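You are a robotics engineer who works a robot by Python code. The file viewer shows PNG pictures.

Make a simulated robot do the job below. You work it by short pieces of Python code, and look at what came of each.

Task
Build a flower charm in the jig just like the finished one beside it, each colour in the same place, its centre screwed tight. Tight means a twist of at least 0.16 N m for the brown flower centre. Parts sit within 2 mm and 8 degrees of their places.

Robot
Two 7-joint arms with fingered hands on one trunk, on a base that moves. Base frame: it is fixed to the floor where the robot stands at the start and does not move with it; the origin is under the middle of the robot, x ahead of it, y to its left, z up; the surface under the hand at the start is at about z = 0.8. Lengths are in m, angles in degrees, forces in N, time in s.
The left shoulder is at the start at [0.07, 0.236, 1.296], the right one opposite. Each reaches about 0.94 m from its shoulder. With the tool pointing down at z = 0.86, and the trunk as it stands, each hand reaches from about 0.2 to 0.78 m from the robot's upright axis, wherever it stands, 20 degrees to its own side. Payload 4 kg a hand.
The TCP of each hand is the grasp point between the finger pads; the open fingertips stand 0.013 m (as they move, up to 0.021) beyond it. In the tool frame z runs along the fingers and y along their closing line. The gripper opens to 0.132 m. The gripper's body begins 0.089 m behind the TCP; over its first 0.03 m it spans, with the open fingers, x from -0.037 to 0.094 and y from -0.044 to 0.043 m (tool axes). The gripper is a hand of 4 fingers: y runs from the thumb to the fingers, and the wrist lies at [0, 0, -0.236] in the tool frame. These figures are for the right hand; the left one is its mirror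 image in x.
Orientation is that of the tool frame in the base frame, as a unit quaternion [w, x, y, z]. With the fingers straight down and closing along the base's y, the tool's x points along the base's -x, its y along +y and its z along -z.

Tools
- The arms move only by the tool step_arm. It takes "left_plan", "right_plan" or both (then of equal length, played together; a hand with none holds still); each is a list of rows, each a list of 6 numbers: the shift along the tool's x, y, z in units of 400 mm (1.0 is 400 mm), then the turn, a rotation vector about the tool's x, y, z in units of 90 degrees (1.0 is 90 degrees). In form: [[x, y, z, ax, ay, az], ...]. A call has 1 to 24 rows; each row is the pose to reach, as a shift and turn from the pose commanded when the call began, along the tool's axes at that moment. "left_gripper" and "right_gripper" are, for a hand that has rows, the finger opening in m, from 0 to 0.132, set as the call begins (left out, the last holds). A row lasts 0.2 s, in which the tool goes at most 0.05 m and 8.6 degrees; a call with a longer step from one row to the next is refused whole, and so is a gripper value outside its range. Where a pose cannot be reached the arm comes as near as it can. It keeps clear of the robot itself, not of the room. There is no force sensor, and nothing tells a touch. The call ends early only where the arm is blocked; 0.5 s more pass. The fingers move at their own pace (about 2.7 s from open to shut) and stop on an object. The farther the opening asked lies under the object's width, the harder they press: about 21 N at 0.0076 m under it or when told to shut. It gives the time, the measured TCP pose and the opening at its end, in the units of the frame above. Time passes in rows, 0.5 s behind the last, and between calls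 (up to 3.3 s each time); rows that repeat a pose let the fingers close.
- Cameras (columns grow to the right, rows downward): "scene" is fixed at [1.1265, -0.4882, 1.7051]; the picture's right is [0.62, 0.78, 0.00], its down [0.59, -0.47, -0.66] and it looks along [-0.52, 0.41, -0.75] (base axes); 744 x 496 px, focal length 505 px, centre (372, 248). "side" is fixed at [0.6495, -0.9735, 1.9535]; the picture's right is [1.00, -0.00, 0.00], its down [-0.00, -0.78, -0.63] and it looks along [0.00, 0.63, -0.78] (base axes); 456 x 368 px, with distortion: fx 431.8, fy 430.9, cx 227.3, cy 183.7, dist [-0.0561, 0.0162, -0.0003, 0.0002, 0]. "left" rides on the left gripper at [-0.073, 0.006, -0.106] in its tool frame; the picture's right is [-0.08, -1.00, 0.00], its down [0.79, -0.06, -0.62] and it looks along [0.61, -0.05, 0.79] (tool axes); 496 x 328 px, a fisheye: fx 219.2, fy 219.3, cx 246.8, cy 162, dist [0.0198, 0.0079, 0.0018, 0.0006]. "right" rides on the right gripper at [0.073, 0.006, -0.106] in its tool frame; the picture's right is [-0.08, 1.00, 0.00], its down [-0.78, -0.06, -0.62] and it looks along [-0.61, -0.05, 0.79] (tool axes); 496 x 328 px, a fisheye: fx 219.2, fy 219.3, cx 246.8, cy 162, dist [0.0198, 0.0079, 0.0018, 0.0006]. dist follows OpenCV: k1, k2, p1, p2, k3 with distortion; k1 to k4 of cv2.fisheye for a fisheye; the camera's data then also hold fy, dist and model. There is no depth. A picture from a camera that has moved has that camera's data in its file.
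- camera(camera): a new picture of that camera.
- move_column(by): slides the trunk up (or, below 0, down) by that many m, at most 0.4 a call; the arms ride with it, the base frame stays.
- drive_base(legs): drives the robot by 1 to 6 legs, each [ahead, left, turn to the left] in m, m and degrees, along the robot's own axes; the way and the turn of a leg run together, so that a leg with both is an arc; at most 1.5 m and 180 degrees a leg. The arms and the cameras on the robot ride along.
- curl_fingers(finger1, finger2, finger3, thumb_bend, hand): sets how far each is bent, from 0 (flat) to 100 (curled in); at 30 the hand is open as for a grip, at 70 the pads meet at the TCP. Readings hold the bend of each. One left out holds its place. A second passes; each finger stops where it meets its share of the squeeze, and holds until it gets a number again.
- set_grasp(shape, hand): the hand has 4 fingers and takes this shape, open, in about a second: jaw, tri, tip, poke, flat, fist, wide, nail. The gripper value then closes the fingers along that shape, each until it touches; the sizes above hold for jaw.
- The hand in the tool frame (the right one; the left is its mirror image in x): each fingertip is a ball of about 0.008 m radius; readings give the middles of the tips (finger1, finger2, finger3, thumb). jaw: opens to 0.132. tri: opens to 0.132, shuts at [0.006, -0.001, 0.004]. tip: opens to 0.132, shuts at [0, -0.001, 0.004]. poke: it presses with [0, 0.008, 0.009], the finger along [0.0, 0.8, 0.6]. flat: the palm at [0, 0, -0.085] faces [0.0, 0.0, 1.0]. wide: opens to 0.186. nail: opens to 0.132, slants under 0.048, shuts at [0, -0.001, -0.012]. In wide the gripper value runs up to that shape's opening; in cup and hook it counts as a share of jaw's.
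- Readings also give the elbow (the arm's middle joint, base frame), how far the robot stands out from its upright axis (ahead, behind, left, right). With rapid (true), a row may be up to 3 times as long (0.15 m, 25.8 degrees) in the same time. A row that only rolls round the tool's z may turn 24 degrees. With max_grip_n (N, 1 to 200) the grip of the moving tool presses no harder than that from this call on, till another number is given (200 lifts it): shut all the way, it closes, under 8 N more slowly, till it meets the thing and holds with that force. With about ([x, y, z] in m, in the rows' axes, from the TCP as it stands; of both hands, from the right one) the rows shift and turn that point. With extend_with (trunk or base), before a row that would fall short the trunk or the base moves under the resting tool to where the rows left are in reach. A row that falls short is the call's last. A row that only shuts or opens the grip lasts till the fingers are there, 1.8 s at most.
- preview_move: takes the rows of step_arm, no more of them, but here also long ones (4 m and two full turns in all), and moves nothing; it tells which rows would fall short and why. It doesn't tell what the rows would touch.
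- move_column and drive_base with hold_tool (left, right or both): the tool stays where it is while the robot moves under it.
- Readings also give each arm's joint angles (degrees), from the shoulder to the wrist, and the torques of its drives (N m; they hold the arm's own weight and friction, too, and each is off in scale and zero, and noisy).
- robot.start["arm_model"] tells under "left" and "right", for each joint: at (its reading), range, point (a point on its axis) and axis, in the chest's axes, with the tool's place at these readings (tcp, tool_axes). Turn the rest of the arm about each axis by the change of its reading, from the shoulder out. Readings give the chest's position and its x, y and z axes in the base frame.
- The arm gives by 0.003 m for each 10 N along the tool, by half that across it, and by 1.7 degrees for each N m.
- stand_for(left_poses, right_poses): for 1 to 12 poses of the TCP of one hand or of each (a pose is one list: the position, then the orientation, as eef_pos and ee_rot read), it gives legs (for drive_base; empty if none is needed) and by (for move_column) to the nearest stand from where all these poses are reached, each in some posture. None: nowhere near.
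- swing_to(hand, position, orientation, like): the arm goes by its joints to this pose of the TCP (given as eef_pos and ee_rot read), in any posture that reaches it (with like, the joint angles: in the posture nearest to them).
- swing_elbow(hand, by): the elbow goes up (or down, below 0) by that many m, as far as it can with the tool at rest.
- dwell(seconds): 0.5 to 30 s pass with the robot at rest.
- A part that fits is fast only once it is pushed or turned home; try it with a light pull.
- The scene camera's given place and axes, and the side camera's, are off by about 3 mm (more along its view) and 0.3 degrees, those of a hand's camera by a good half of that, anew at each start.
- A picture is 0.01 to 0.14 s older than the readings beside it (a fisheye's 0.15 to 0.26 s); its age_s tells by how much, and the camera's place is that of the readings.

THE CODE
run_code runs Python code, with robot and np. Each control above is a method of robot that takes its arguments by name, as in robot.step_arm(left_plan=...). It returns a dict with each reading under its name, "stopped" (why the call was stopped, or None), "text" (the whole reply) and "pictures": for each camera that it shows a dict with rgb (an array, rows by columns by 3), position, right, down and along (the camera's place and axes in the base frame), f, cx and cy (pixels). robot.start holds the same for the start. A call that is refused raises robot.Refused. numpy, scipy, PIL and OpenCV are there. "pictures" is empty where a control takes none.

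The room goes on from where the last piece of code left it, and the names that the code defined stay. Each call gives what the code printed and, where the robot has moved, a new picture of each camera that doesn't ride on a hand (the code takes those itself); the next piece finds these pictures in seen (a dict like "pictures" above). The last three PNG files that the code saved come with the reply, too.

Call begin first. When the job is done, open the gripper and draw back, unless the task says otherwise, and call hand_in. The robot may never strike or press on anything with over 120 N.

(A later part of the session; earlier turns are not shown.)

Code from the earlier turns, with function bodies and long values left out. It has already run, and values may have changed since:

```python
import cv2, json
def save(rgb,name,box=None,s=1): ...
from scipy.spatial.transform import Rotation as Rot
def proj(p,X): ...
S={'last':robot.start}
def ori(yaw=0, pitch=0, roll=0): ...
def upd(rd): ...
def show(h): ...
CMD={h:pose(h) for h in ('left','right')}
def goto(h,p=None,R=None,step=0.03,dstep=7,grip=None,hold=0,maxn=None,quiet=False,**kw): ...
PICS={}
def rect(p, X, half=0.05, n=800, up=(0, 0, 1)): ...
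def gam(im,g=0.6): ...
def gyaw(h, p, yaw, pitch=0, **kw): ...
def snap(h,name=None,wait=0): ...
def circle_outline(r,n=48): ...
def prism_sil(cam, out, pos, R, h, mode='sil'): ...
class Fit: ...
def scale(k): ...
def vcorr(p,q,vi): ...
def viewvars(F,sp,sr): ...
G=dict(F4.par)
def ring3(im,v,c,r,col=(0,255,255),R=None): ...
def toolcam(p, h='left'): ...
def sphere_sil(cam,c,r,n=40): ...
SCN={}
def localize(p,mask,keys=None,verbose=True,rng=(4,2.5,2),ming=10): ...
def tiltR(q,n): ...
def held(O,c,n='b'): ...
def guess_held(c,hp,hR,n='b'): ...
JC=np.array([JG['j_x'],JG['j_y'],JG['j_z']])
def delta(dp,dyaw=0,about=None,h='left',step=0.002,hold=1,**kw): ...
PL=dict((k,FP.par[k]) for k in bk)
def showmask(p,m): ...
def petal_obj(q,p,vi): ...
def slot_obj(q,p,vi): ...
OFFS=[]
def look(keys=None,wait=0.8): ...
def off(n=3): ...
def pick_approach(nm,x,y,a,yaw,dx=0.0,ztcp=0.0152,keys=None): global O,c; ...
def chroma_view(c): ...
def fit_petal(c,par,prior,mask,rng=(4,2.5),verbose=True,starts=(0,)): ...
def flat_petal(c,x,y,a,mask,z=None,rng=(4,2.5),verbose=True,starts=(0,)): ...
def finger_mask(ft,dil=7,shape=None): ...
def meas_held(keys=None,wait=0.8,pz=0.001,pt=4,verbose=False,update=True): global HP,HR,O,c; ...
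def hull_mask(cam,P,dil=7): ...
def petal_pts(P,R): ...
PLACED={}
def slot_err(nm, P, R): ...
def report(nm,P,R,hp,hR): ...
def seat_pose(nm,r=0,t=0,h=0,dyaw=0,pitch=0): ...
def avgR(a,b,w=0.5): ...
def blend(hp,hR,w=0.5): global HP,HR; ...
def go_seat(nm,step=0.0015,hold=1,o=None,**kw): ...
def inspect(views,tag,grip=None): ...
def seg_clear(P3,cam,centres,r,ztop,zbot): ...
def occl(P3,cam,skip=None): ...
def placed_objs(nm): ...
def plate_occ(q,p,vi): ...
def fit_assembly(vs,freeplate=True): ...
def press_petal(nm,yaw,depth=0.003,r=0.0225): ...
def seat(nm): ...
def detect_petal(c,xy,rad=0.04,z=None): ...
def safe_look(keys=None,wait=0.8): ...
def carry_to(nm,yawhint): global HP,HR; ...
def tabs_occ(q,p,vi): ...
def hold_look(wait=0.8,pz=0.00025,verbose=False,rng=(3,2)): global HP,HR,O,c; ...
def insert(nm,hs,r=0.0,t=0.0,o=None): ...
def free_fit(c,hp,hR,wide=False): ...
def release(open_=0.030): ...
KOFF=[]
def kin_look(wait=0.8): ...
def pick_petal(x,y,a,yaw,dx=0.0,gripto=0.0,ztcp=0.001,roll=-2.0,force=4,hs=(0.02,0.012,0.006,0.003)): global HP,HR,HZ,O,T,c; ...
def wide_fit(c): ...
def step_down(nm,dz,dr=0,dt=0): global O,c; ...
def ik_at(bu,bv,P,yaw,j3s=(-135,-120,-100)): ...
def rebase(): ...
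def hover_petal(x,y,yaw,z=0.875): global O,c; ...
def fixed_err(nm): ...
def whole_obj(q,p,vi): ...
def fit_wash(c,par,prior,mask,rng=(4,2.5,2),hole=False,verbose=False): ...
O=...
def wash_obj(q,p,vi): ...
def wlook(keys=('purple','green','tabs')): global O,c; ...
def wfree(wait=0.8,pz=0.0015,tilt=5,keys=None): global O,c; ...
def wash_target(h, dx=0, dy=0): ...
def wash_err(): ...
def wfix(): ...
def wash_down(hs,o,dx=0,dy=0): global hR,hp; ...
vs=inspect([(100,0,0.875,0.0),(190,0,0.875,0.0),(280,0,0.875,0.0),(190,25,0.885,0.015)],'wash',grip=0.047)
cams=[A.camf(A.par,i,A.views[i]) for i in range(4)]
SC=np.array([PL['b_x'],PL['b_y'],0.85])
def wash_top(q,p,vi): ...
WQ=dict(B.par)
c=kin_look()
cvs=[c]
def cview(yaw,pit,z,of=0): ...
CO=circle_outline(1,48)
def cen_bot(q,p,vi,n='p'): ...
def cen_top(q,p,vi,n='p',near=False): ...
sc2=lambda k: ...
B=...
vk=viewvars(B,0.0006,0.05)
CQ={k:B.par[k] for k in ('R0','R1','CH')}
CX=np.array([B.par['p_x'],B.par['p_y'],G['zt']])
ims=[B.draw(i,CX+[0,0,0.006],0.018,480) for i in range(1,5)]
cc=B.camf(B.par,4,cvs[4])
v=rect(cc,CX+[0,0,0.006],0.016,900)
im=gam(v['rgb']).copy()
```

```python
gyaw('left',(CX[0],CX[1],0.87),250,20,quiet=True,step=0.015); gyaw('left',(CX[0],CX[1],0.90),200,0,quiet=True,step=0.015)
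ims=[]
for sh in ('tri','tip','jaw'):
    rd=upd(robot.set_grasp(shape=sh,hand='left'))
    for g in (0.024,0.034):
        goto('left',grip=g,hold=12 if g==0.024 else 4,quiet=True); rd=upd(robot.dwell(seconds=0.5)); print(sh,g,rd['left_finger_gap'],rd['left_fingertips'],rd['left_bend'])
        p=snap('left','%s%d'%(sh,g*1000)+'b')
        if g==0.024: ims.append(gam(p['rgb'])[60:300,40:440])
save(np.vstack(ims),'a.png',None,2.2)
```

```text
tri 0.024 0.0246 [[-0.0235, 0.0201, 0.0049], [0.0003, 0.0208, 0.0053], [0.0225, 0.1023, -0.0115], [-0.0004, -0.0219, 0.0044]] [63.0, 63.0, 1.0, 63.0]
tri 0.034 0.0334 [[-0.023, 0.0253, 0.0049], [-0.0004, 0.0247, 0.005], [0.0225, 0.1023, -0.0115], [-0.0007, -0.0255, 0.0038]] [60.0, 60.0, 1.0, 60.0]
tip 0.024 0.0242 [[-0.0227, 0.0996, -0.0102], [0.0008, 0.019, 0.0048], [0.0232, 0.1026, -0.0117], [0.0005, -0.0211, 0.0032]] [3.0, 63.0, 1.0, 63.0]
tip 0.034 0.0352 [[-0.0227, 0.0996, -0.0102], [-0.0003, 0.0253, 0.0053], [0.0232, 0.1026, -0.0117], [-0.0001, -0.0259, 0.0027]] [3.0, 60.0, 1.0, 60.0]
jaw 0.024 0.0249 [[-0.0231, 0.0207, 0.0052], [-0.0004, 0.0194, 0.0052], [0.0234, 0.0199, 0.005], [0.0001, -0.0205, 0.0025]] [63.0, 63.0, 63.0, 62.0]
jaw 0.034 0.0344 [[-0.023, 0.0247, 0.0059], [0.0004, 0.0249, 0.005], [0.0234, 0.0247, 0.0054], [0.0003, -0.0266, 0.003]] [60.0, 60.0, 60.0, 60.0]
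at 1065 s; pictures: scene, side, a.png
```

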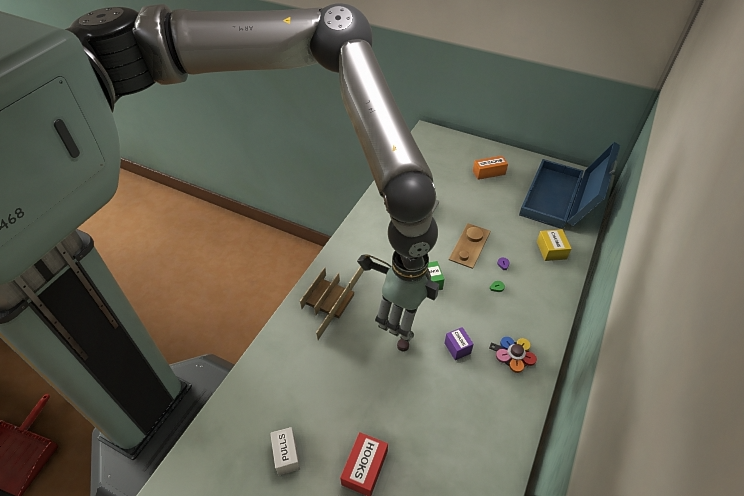

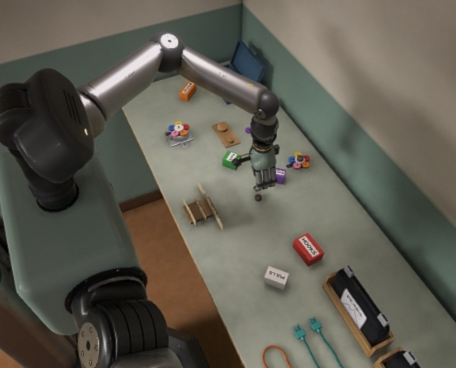

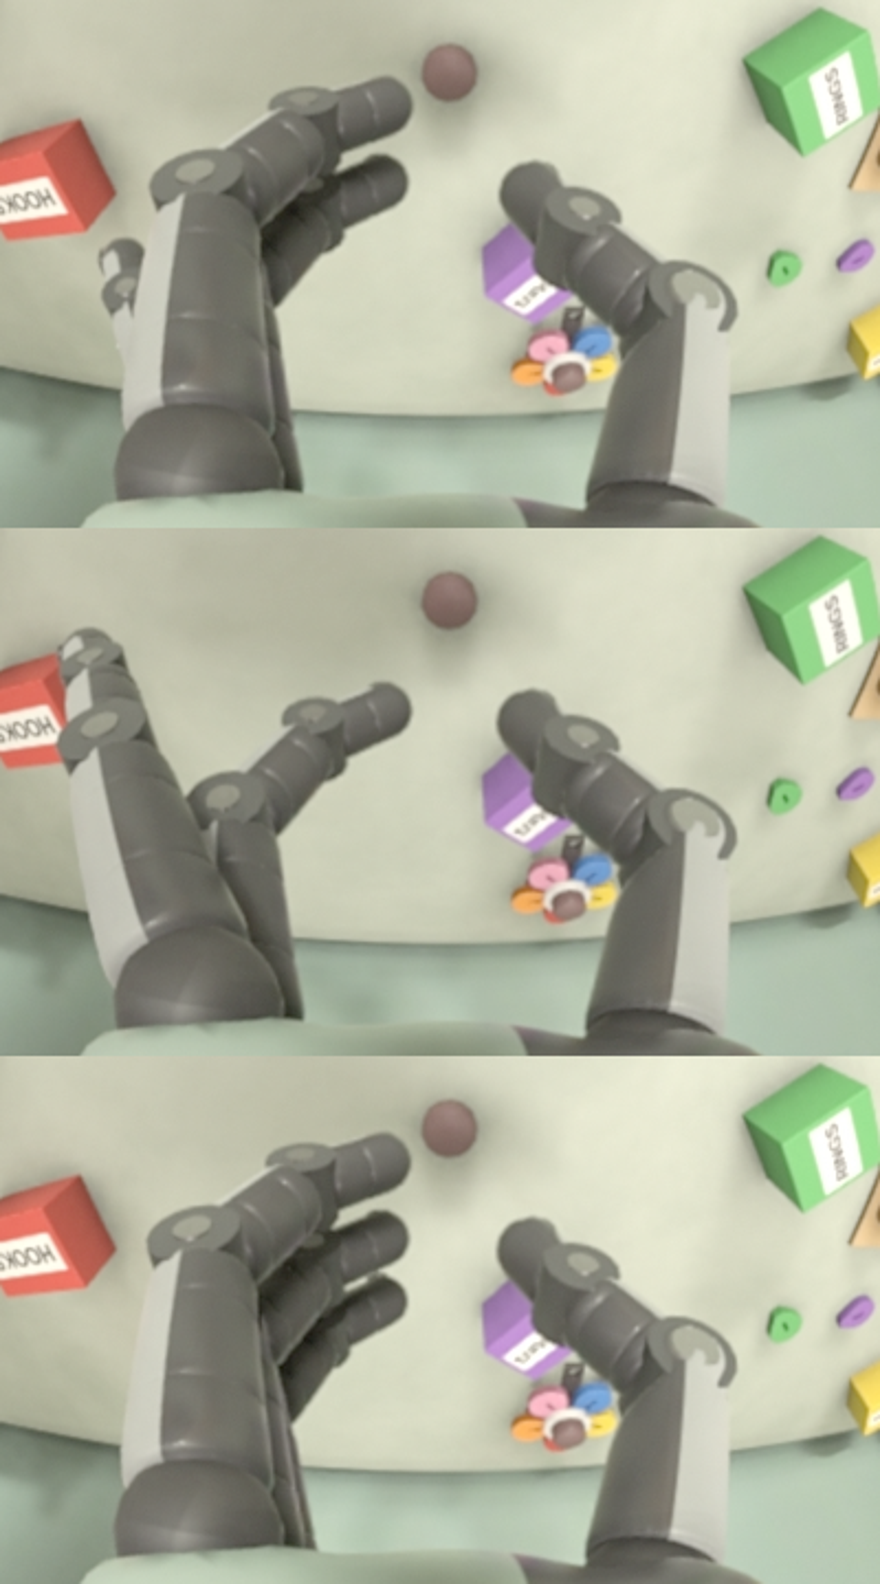

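```python
def jaw_mask(ft,dil=7):
    tc=toolcam(PICS['tip26']); m=np.zeros((328,496),np.uint8)
    def caps(a,b,r):
        pts=np.vstack([proj(tc,sphere_sil(tc['position'],np.array(x,float),r,16)[0]) for x in (a,b)])
        cv2.fillConvexPoly(m,cv2.convexHull(pts.astype(np.int32)),1)
    t=np.array(ft[3]); t2=t+[0,-0.0105,-0.019]; t3=t2+[0,-0.019,-0.028]
    caps(t,t2,0.010); caps(t2,t3,0.0135); caps(t3,(0,-0.03,-0.09),0.016)
    for i in range(3):
        f=np.array(ft[i]); f2=f+[0,0.018,-0.016]; f3=f2+[0,0.012,-0.032]
        caps(f,f2,0.0085); caps(f2,f3,0.0115); caps(f3,(f[0],0.03,-0.09),0.014)
    m[282:,:]=1
    return cv2.dilate(m,cv2.getStructuringElement(cv2.MORPH_ELLIPSE,(dil,dil)))
def curmask(dil=7):
    rd=S['last']
    return jaw_mask(rd['left_fingertips'],dil) if rd['left_shape']=='jaw' else finger_mask(rd['left_fingertips'],dil)
def cen_side(q,p,vi,n='p'):
    P=np.array([q[n+'_x'],q[n+'_y'],q[n+'_z']]); R=tiltR(q,n); up=R.apply([0,0,1]); d=p['position']-P; d=d-up*(d@up); D=np.linalg.norm(d); d/=D; s=np.cross(up,d); ca=q['R0']/D; sa=np.sqrt(1-ca*ca)
    N=np.array([d*ca+s*sg*sa for sg in (1,-1) for z in range(4)]); Z=np.array([z for sg in (1,-1) for z in (0.001,0.0027,0.0044,0.006)])
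    return P+N*q['R0']+np.outer(Z,up),N,np.tile(up,(8,1)),np.ones(8,bool)
def fit_cen(c,par,prior,mask,rng=(4,2.5,2),verbose=False,bot=True):
    par=dict(par); par.update(CQ); free=[k for k in par if k.startswith('p_') and k!='p_a']
    ob={'t':cen_top,'s':cen_side}
    if bot: ob['b']=cen_bot
    O=Fit(par,sc2,ob,[c],lambda q,vi,p:p,prior)
    for r_,fs in zip(rng,(1.2,0.5,0.3,0.3)): O.measure(r_,mask,8); O.solve(free,fs,6)
    if verbose: O.report()
    return O
def clook():
    global c,O
    c=kin_look(); O=fit_cen(c,dict(p_x=CX[0],p_y=CX[1],p_z=CX[2],p_a=0,p_rx=0,p_ry=0),dict(p_z=0.0004,p_rx=0.3,p_ry=0.3),c['mask'],verbose=True)
    return held(O,c,'p')
CY=250; Rt=ori(CY); CT=np.array([0,-0.0006,0.0133]); KOFF.clear()
gyaw('left',(CX[0],CX[1],0.86),CY,quiet=True,grip=0.036,maxn=5,step=0.015)
ims=[]; hp,hR=clook()
for h in (0.018,0.006,0.002):
    goto('left',CMD['left'][0]+Rt.apply(hp-CT)+[0,0,h],Rt,step=0.008,hold=1,quiet=True); hp,hR=clook(); ims.append(O.draw(0,CX+[0,0,0.006],0.035,600))
save(np.hstack(ims),'a.png'); im=gam(c['rgb']).copy(); im[c['mask']>0,0]//=2; save(im,'b.png',None,2); show('left')
```

```text
rms 0.152 n 44 | p_x=753.83(0.09) p_y=-112.93(0.17) p_z=801.52(0.34) p_rx=0.00(0.30) p_ry=0.01(0.30)
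in tool mm [ 0.04  0.62 59.03] yaw rel 110.02 tilt in tool [-0.05 -0.03]
rms 0.177 n 46 | p_x=753.63(0.09) p_y=-113.22(0.18) p_z=801.49(0.31) p_rx=0.01(0.30) p_ry=0.05(0.30)
in tool mm [-0.43  0.05 30.39] yaw rel 110.03 tilt in tool [-0.03  0.05]
rms 0.158 n 46 | p_x=753.40(0.08) p_y=-113.34(0.17) p_z=801.38(0.29) p_rx=-0.01(0.30) p_ry=0.02(0.30)
in tool mm [-0.8  -0.51 20.04] yaw rel 110.01 tilt in tool [0.   0.04]
rms 0.184 n 46 | p_x=753.52(0.08) p_y=-112.51(0.18) p_z=801.58(0.28) p_rx=0.01(0.30) p_ry=0.01(0.30)
in tool mm [ 0.83 -0.27 15.53] yaw rel 110.00 tilt in tool [-0.03 -0.01]
left t 1073.1 p [ 0.7526 -0.1131  0.8171] yaw -110.0 z-axis [ 0.  0. -1.] gap 0.0366 J [80.8, 31.1, -109.2, 73.4, -64.7, -1.0, 87.9] elb [0.4983, -0.0673, 1.2538]
at 1073 s; pictures: scene, side, a.png, b.png
```

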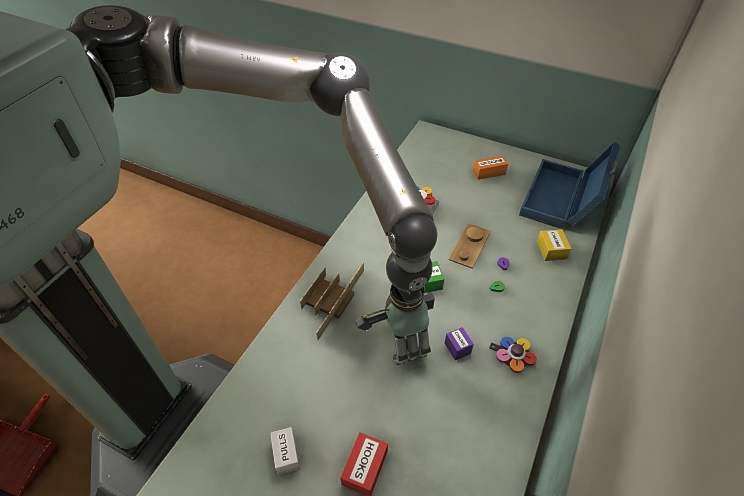

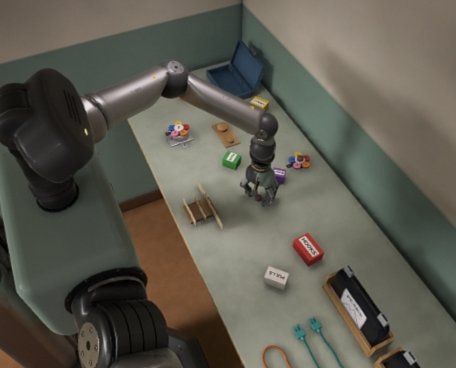

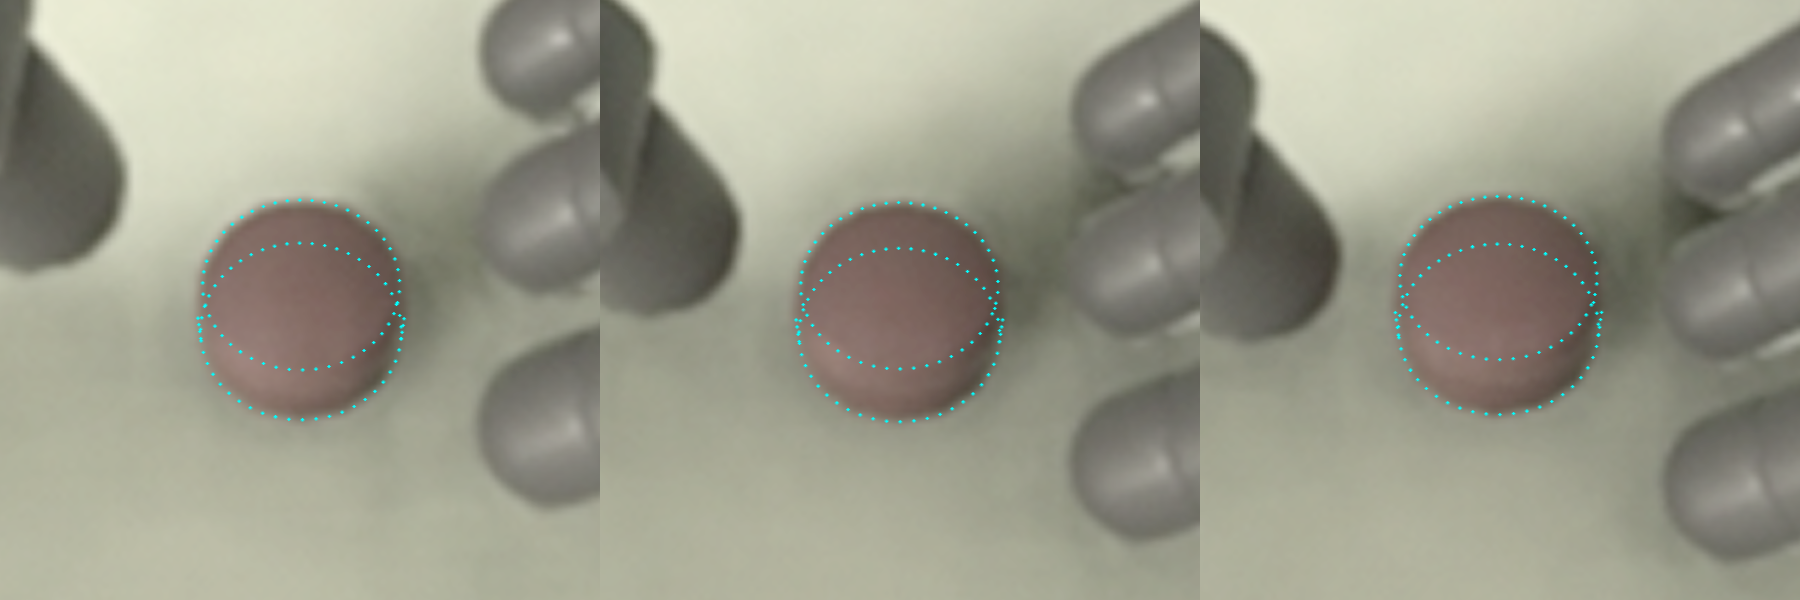

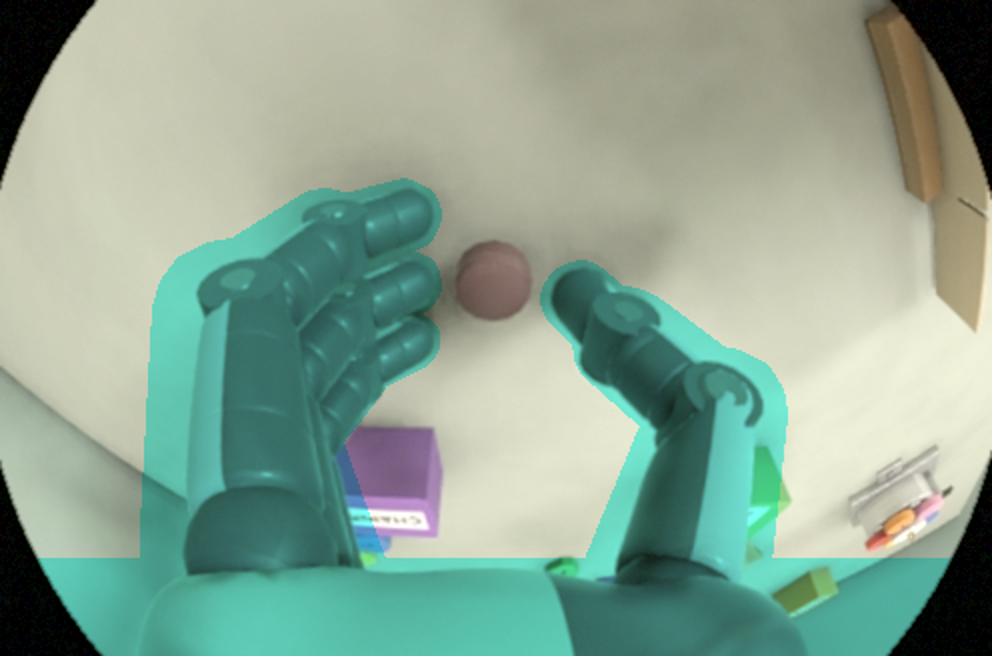

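```python
CT=np.array([0,-0.0006,0.0137]); t0=np.array(S['last']['left_joint torques'])
for i in range(12):
    e=hp-CT
    if abs(e[0])<0.0003 and abs(e[1])<0.0007 and abs(e[2])<0.0005: break
    goto('left',CMD['left'][0]+Rt.apply(e)*0.65+np.random.randn(3)*0.0001,Rt,step=0.002,hold=1,quiet=True); hp,hR=clook(); print(np.round(np.array(S['last']['left_joint torques'])-t0,1))
rd=goto('left',grip=0.0,maxn=5,hold=12,quiet=True); print(rd['left_finger_gap'],rd['left_fingertips'],rd['left_bend'])
HP,HR=clook(); ims=[O.draw(0,CX+[0,0,0.006],0.03,600)]
delta([0,0,0.004],step=0.002)
def cen_pts(hp,hR):
    a=np.linspace(0,2*np.pi,24); ring=np.c_[0.012*np.cos(a),0.012*np.sin(a),0*a]; return hp+hR.apply(np.vstack([ring,ring+[0,0,0.011]]))
def cfree(wait=0.8,pz=0.0015,tilt=6,loc=False,bot=True):
    global c,O
    if loc:
        p=snap('left',wait=wait); m=curmask(); m2=m|hull_mask(toolcam(p),cen_pts(HP,HR),9)
        c=localize(p,m2,None,False); c['mask']=m; OFFS.append(c['tool'][0]-CMD['left'][0])
    else: c=kin_look(wait)
    O=fit_cen(c,guess_held(c,HP,HR,'p'),dict(p_z=pz,p_rx=tilt,p_ry=tilt),c['mask'],bot=bot)
    print('rms %.2f n %d'%(O.rms,O.n),end=' '); return held(O,c,'p')
hp,hR=cfree(); ims.append(O.draw(0,CX+[0,0,0.01],0.03,600))
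hp,hR=cfree(5); ims.append(O.draw(0,CX+[0,0,0.01],0.03,600)); print(S['last']['left_finger_gap'],S['last']['left_fingertips'])
save(np.hstack(ims),'a.png'); save(gam(c['rgb']),'b.png',None,2)
```

```text
rms 0.174 n 46 | p_x=753.16(0.08) p_y=-113.00(0.18) p_z=801.48(0.28) p_rx=-0.01(0.30) p_ry=0.02(0.30)
in tool mm [ 0.19 -0.63 13.76] yaw rel 110.05 tilt in tool [-0.03 -0.05]
[-0.   0.2  0.3 -0.1  0.   0.   0.1]
0.0132 [[-0.0228, 0.005, 0.004], [0.0, 0.02, 0.0053], [0.0231, 0.0016, 0.0043], [0.0, -0.0195, 0.0036]] [71.0, 63.0, 73.0, 63.0]
rms 0.137 n 12 | p_x=754.35(0.12) p_y=-113.35(0.30) p_z=801.57(0.40) p_rx=0.00(0.30) p_ry=0.00(0.30)
in tool mm [ 0.31  0.65 13.72] yaw rel 110.05 tilt in tool [-0.04 -0.06]
rms 0.13 n 13 in tool mm [-0.39  0.78 13.34] yaw rel 110.05 tilt in tool [-0.48  0.25]
rms 0.10 n 12 in tool mm [-0.21  0.63 13.71] yaw rel 110.05 tilt in tool [0.89 1.31]
0.0117 [[-0.0228, 0.005, 0.004], [0.0006, 0.0186, 0.0056], [0.0231, 0.0016, 0.0043], [0.0001, -0.0192, 0.0041]]
at 1085 s; pictures: scene, side, a.png, b.png
```

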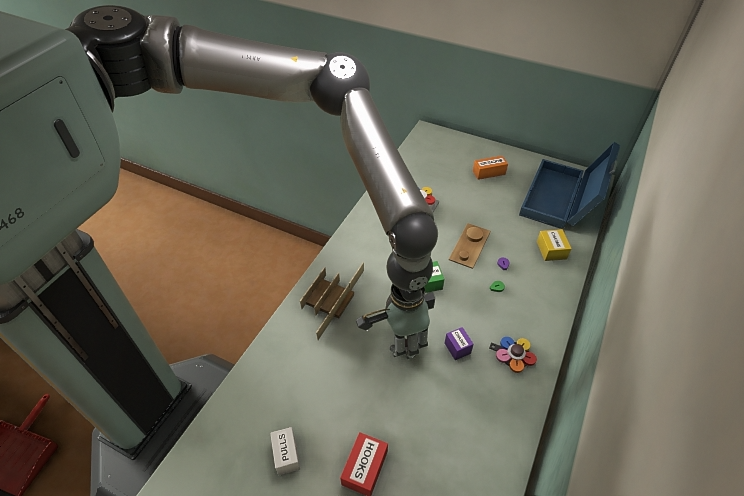

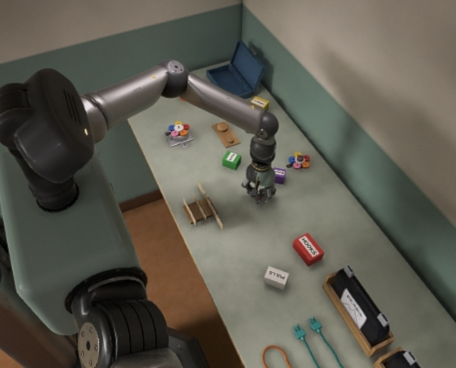

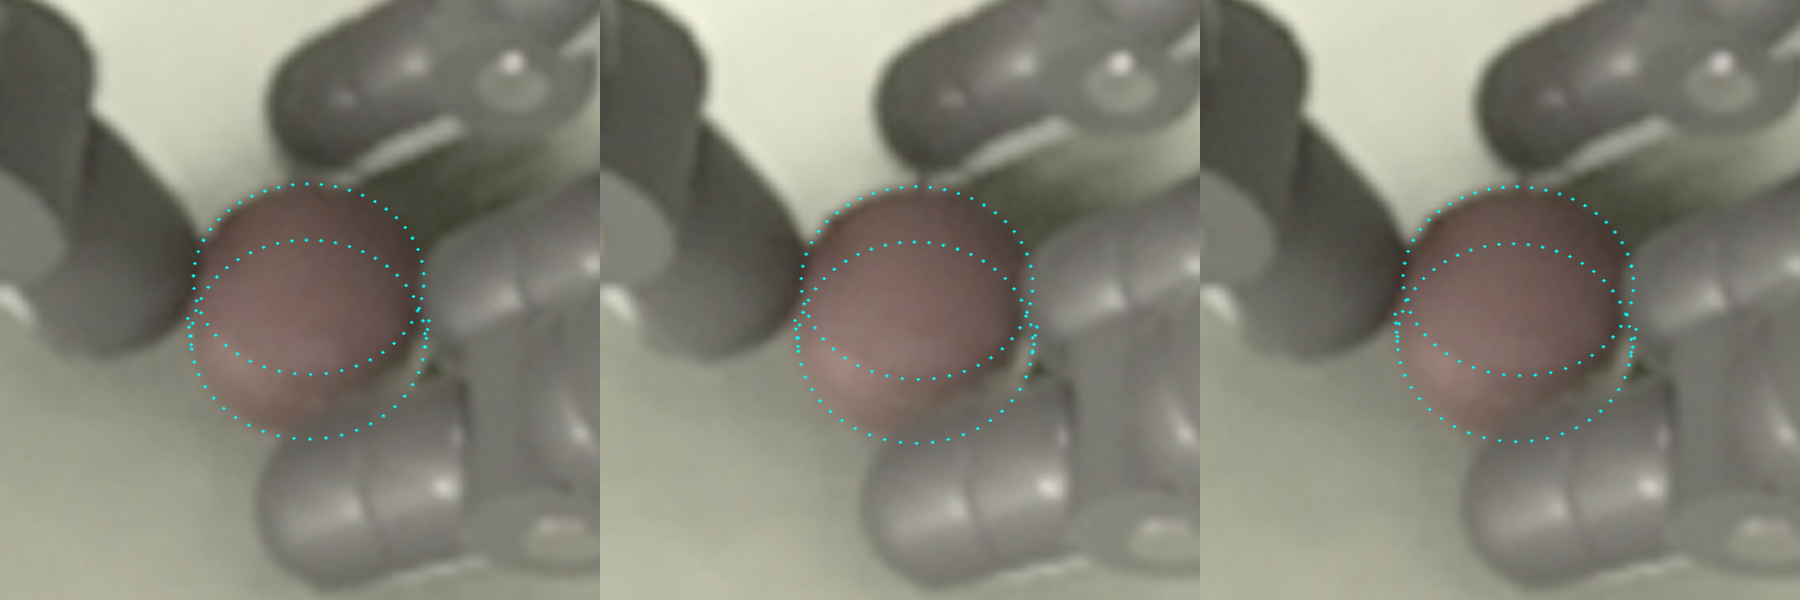

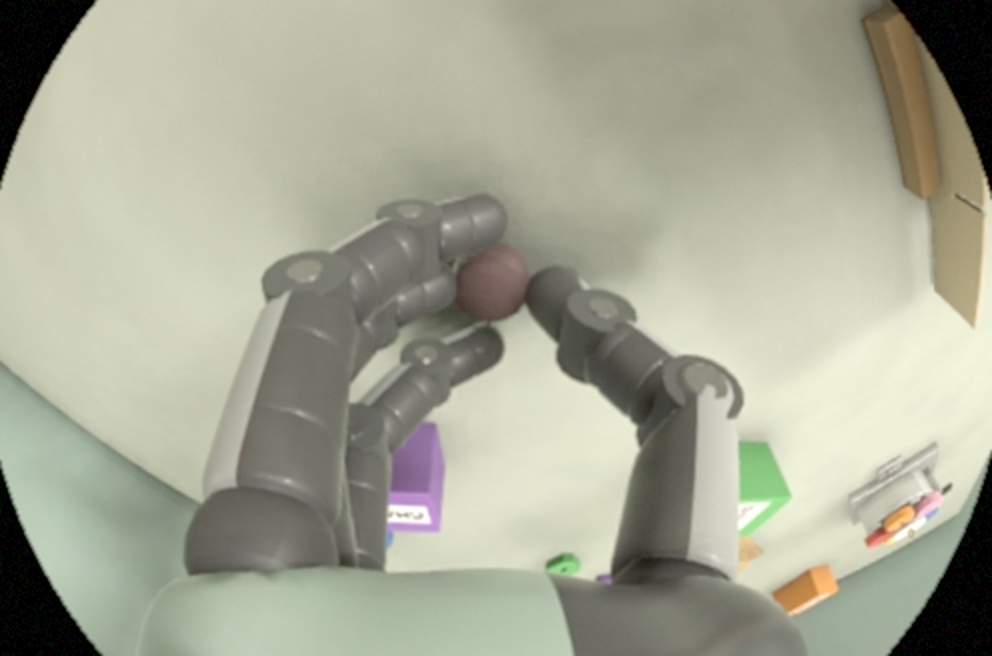

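```python
def jaw_mask2(ft,dil=3):
    tc=toolcam(PICS['tip26']); m=np.zeros((328,496),np.uint8)
    def caps(a,b,r):
        pts=np.vstack([proj(tc,sphere_sil(tc['position'],np.array(x,float),r,16)[0]) for x in (a,b)])
        cv2.fillConvexPoly(m,cv2.convexHull(pts.astype(np.int32)),1)
    t=np.array(ft[3]); caps(t,t+[0,-0.0105,-0.019],0.009)
    for i in range(2):
        f=np.array(ft[i]); caps(f,f+[0,0.018,-0.012],0.0085)
    return cv2.dilate(m,cv2.getStructuringElement(cv2.MORPH_ELLIPSE,(dil,dil)))
def cfree(wait=0.8,pz=0.0015,tilt=6,loc=False,bot=True):
    global c,O
    if loc:
        p=snap('left',wait=wait); m=curmask(); m2=m|hull_mask(toolcam(p),cen_pts(HP,HR),9)
        c=localize(p,m2,None,False); c['mask']=m; OFFS.append(c['tool'][0]-CMD['left'][0])
    else: c=kin_look(wait)
    m=jaw_mask2(S['last']['left_fingertips']) if S['last']['left_shape']=='jaw' else c['mask']
    O=fit_cen(c,guess_held(c,HP,HR,'p'),dict(p_z=pz,p_rx=tilt,p_ry=tilt),m,bot=bot,rng=(3,2.5,2))
    print('rms %.2f n %d'%(O.rms,O.n),end=' '); return held(O,c,'p')
HP=np.array([0.0002,-0.0002,0.0137]); ims=[]; raw=[]
for w in (0.5,4,4,4):
    hp,hR=cfree(w); ims.append(O.draw(0,CX+[0,0,0.01],0.02,480)); raw.append(gam(c['rgb'])[110:175,215:280]); print(S['last']['time_s'],S['last']['left_finger_gap'],S['last']['left_fingertips'])
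save(np.hstack(ims),'a.png'); save(np.hstack(raw),'b.png',None,7)
```

```text
rms 0.19 n 22 in tool mm [-0.17  0.8  13.6 ] yaw rel 110.05 tilt in tool [-0.72 -0.91]
1085.9 0.0117 [[-0.0228, 0.005, 0.004], [0.0006, 0.0186, 0.0056], [0.0231, 0.0016, 0.0043], [0.0001, -0.0192, 0.0041]]
rms 0.20 n 19 in tool mm [-0.07  0.65 13.77] yaw rel 110.05 tilt in tool [0.21 1.  ]
1089.9 0.0117 [[-0.0228, 0.005, 0.004], [0.0006, 0.0186, 0.0056], [0.0231, 0.0016, 0.0043], [0.0001, -0.0192, 0.0041]]
rms 0.18 n 23 in tool mm [-0.35  0.71 13.44] yaw rel 110.05 tilt in tool [0.56 1.16]
1093.9 0.0117 [[-0.0228, 0.005, 0.004], [0.0006, 0.0186, 0.0056], [0.0231, 0.0016, 0.0043], [0.0001, -0.0192, 0.0041]]
rms 0.19 n 23 in tool mm [ 0.43  0.78 14.28] yaw rel 110.05 tilt in tool [-1.3   0.71]
1097.9 0.0105 [[-0.0227, 0.0034, 0.004], [0.0006, 0.0186, 0.0056], [0.0232, 0.0002, 0.0049], [0.0001, -0.0192, 0.0041]]
at 1098 s; pictures: scene, side, a.png, b.png
```

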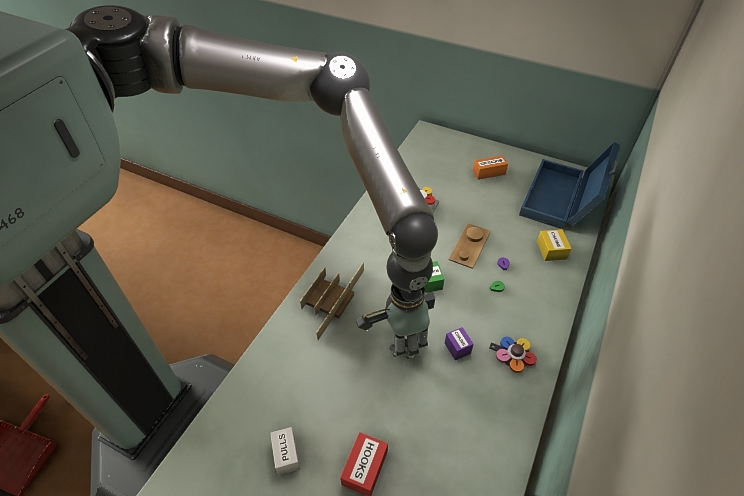

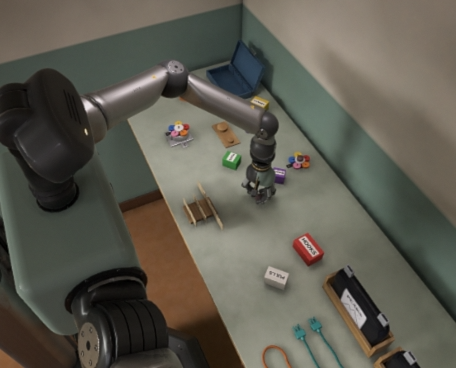

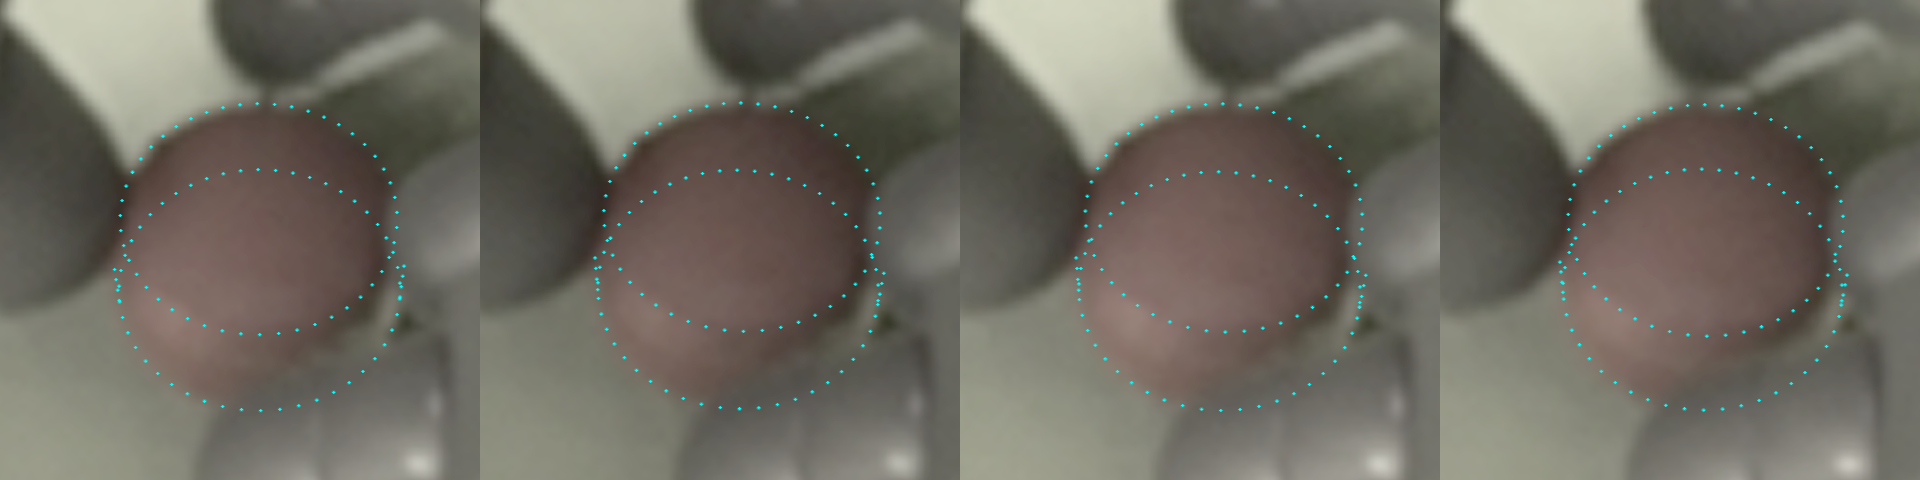

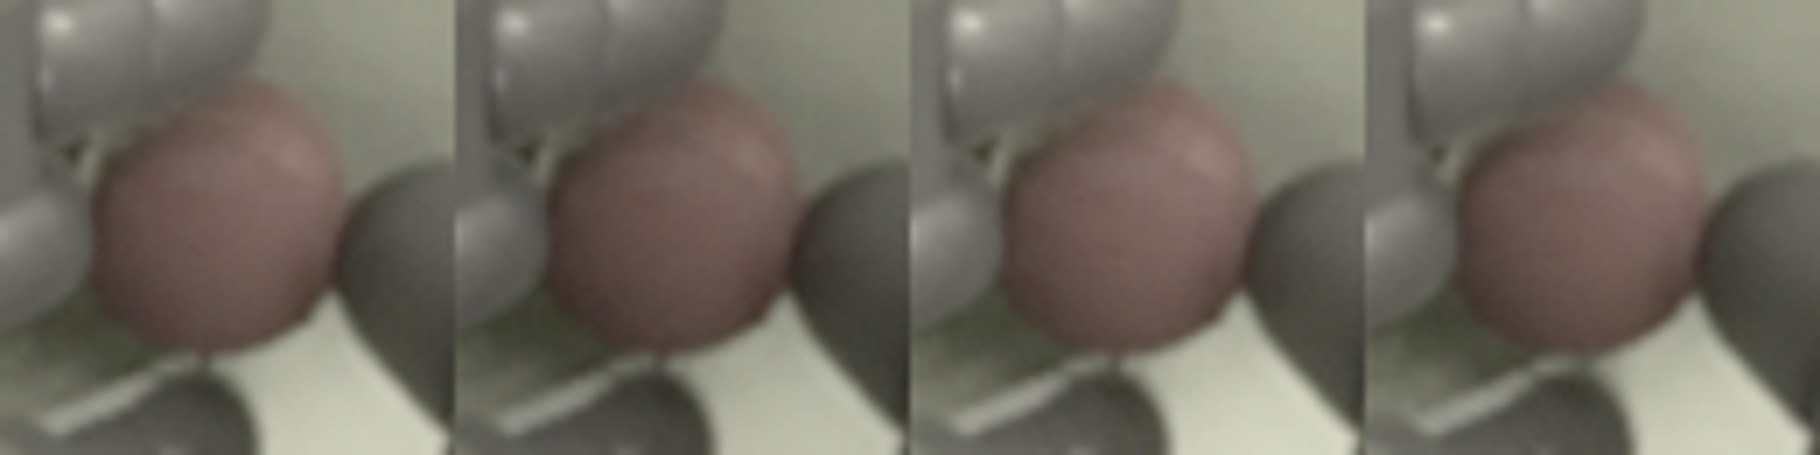

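```python
HP=np.array([0.0,0.00045,0.0137])
ZW=WQ['W_z']
def cen_target(h,yaw,dx=0,dy=0):
    Pw=np.array([PL['b_x']+dx,PL['b_y']+dy,ZW+h]); Rt=ori(yaw); return Pw-Rt.apply(HP),Rt,Pw
def cen_err():
    tp,tR=c['tool']; Pw=cen_target(0,0)[2]; P=np.array([O.par['p_'+k] for k in 'xyz']); f=tp+tR.apply(HP)-Pw
    print('   fit',np.round((P-Pw)*1000,2),'fixed',np.round(f*1000,2),'tilt',np.round([O.par['p_rx'],O.par['p_ry']],1),'off',np.round(OFFS[-1]*1000,1),'L %.2f/%d'%(c['L'].rms,c['L'].n)); return f
delta([0,0,0.016],step=0.008,hold=0); P=CMD['left'][0].copy(); P[2]=0.92; goto('left',P,None,step=0.02,quiet=True)
T,Rt,Pw=cen_target(0.035,360)
gyaw('left',(T[0]+0.008,T[1]-0.008,0.92),355,step=0.025,dstep=7,quiet=True,hold=0)
gyaw('left',T-[0,0.001,-0.0005],360,step=0.01); OFFS.clear()
hp,hR=cfree(1.0,pz=0.0003,loc=True); cen_err(); ims=[np.hstack([c['L'].draw(0,JC+[0,0,0.01] if len(JC)==3 else JC,0.06,600,0.8),O.draw(0,Pw,0.03,600)])]
T,Rt,Pw=cen_target(0.016,360); goto('left',T-off(1),Rt,step=0.006,hold=1,quiet=True)
hp,hR=cfree(pz=0.0003,loc=True); cen_err(); ims+=[np.hstack([c['L'].draw(0,JC,0.06,600,0.8),O.draw(0,Pw,0.03,600)])]
save(np.vstack(ims),'a.png'); save(gam(c['rgb']),'b.png',None,2); print(S['last']['left_fingertips'])
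```

```text
err mm [ 0.4  0.8 -1.4] deg 0.28 | left t 1105.4 p [0.4733 0.1798 0.8944] yaw 0.1 z-axis [-0.004 -0.002 -1.   ] gap 0.0105 J [82.5, 74.2, -101.9, 70.2, -71.3, 4.4, 151.5] elb [0.2598, 0.01, 1.2984]
rms 0.47 n 24 in tool mm [ 0.37  0.8  13.84] yaw rel 110.05 tilt in tool [-2.49 -4.91]
   fit [-0.51  0.39 34.51] fixed [-0.14  0.04 34.65] tilt [4.8 2.6] off [-0.1  1.1 -0.9] L 0.31/177
rms 0.31 n 25 in tool mm [ 0.43  0.65 13.83] yaw rel 110.05 tilt in tool [-6.    1.63]
   fit [-1.24  0.97 16.06] fixed [-0.81  0.77 16.2 ] tilt [-1.6  6.2] off [-0.9  1.8 -0.7] L 0.32/143
[[-0.0227, 0.0034, 0.004], [0.0006, 0.0186, 0.0056], [0.0232, 0.0002, 0.0049], [0.0001, -0.0192, 0.0041]]
at 1109 s; pictures: scene, side, a.png, b.png
```

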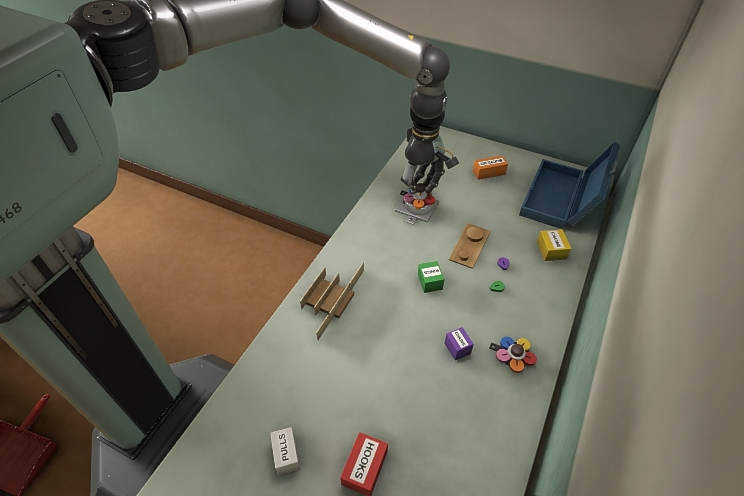

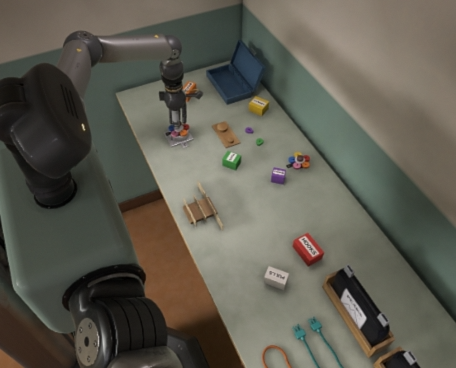

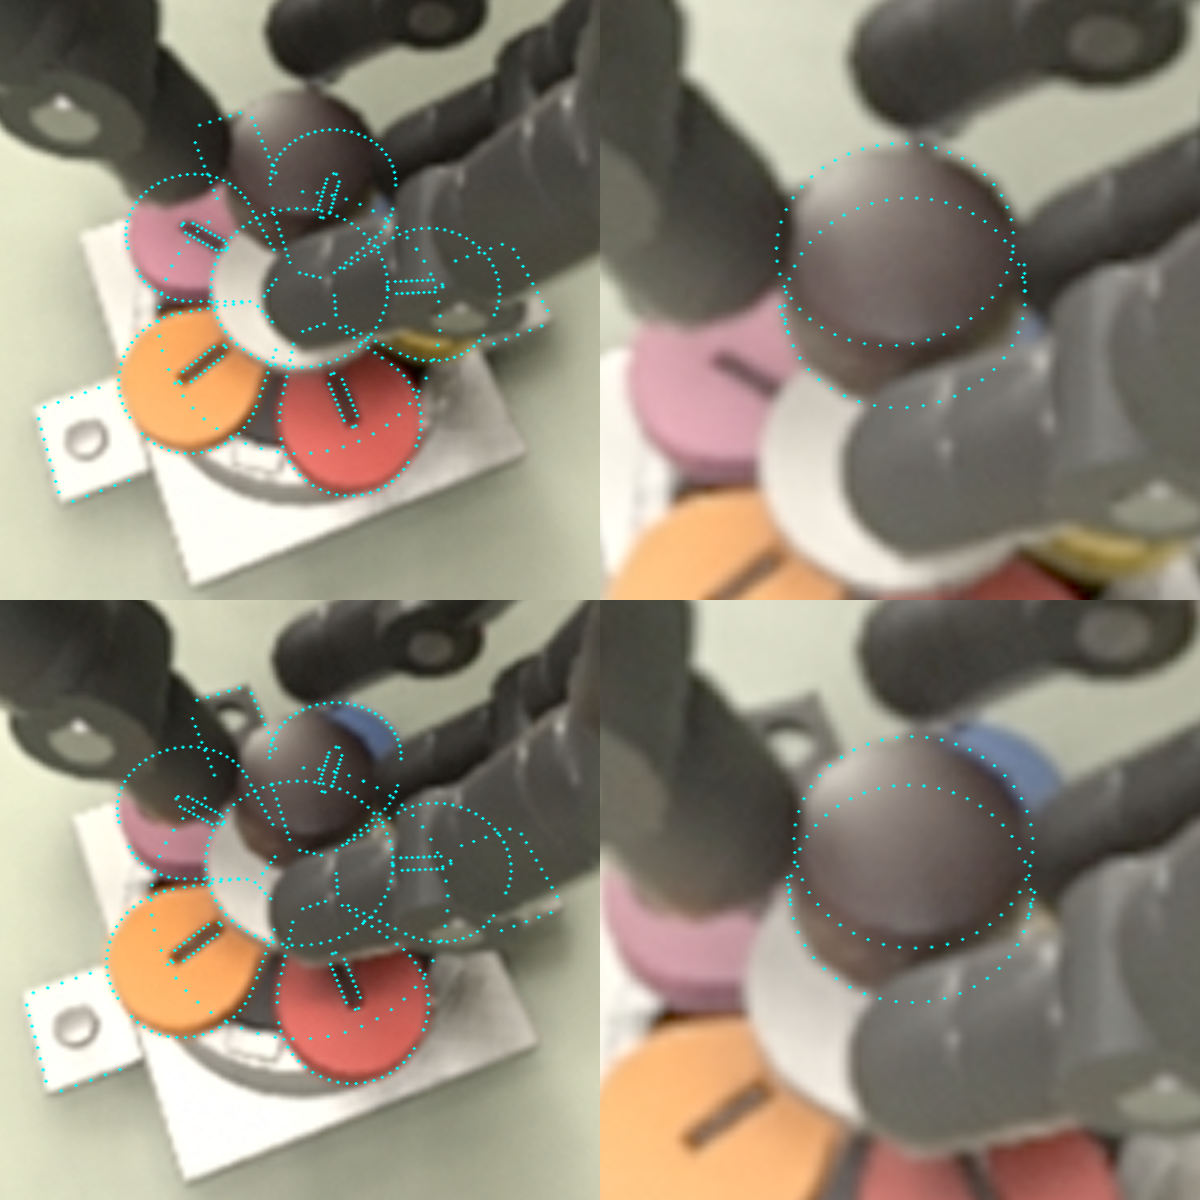

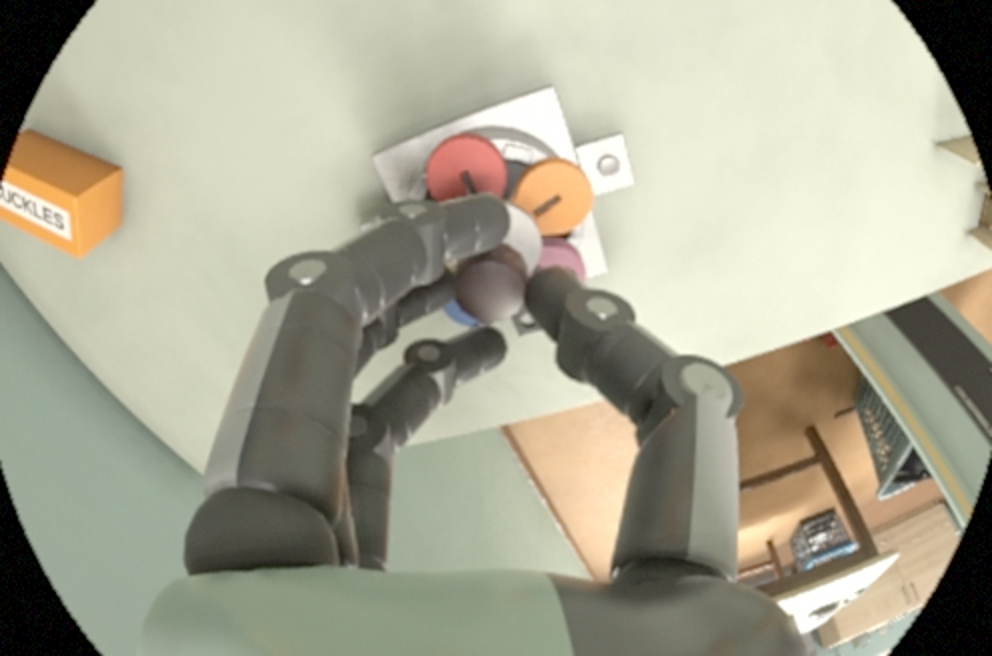

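```python
HR=Rot.from_euler('x',180,degrees=True)
def cen_overlay(c,n=480,half=0.022,X=None):
    tp,tR=c['tool']; P=tp+tR.apply(HP); v=rect(c,P+[0,0,0.005] if X is None else X,half,n); im=gam(v['rgb'],0.5).copy(); a=np.linspace(0,2*np.pi,25)[:-1]
    for z,r in ((0,CQ['R0']),(CQ['CH'],CQ['R1'])):
        for u in proj(v,P+np.c_[r*np.cos(a),r*np.sin(a),0*a+z]): cv2.circle(im,(int(u[0]*16),int(u[1]*16)),20,(0,255,255),-1,cv2.LINE_AA,4)
    return im
def cloc(wait=0.8):
    global c
    p=snap('left',wait=wait); m=curmask(); m2=m|hull_mask(toolcam(p),cen_pts(HP,HR),9)
    c=localize(p,m2,None,False); c['mask']=m; OFFS.append(c['tool'][0]-CMD['left'][0])
    tp,tR=c['tool']; f=tp+tR.apply(HP)-cen_target(0,0)[2]
    print('nut vs seat',np.round(f*1000,2),'axis',np.round(np.degrees(tR.apply([0,0,-1])[:2]),2),'off',np.round(OFFS[-1]*1000,1),'L %.2f/%d'%(c['L'].rms,c['L'].n),'tq',S['last']['left_joint torques']); return f
ims=[cen_overlay(c)]
for h in (0.012,0.009,0.008):
    T,Rt,Pw=cen_target(h,360); goto('left',T-off(3),Rt,step=0.003,hold=1,quiet=True); f=cloc(); ims.append(cen_overlay(c))
save(np.hstack(ims),'a.png')
```

```text
nut vs seat [ 0.03  0.15 12.62] axis [ 0.17 -0.02] off [-0.4  1.6 -0.1] L 0.30/132 tq [13.53, 4.34, 6.16, -0.62, -0.03, 0.01, -0.22]
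nut vs seat [ 0.29 -0.05  8.88] axis [0.15 0.03] off [-0.1  1.4 -0.7] L 0.30/125 tq [13.87, 4.82, 6.4, -1.14, -0.05, -0.07, -0.18]
nut vs seat [ 0.44 -0.15  7.97] axis [ 0.17 -0.  ] off [ 0.   1.5 -0.5] L 0.31/121 tq [13.69, 4.68, 5.69, -1.45, -0.04, -0.05, -0.21]
at 1113 s; pictures: scene, side, a.png
```

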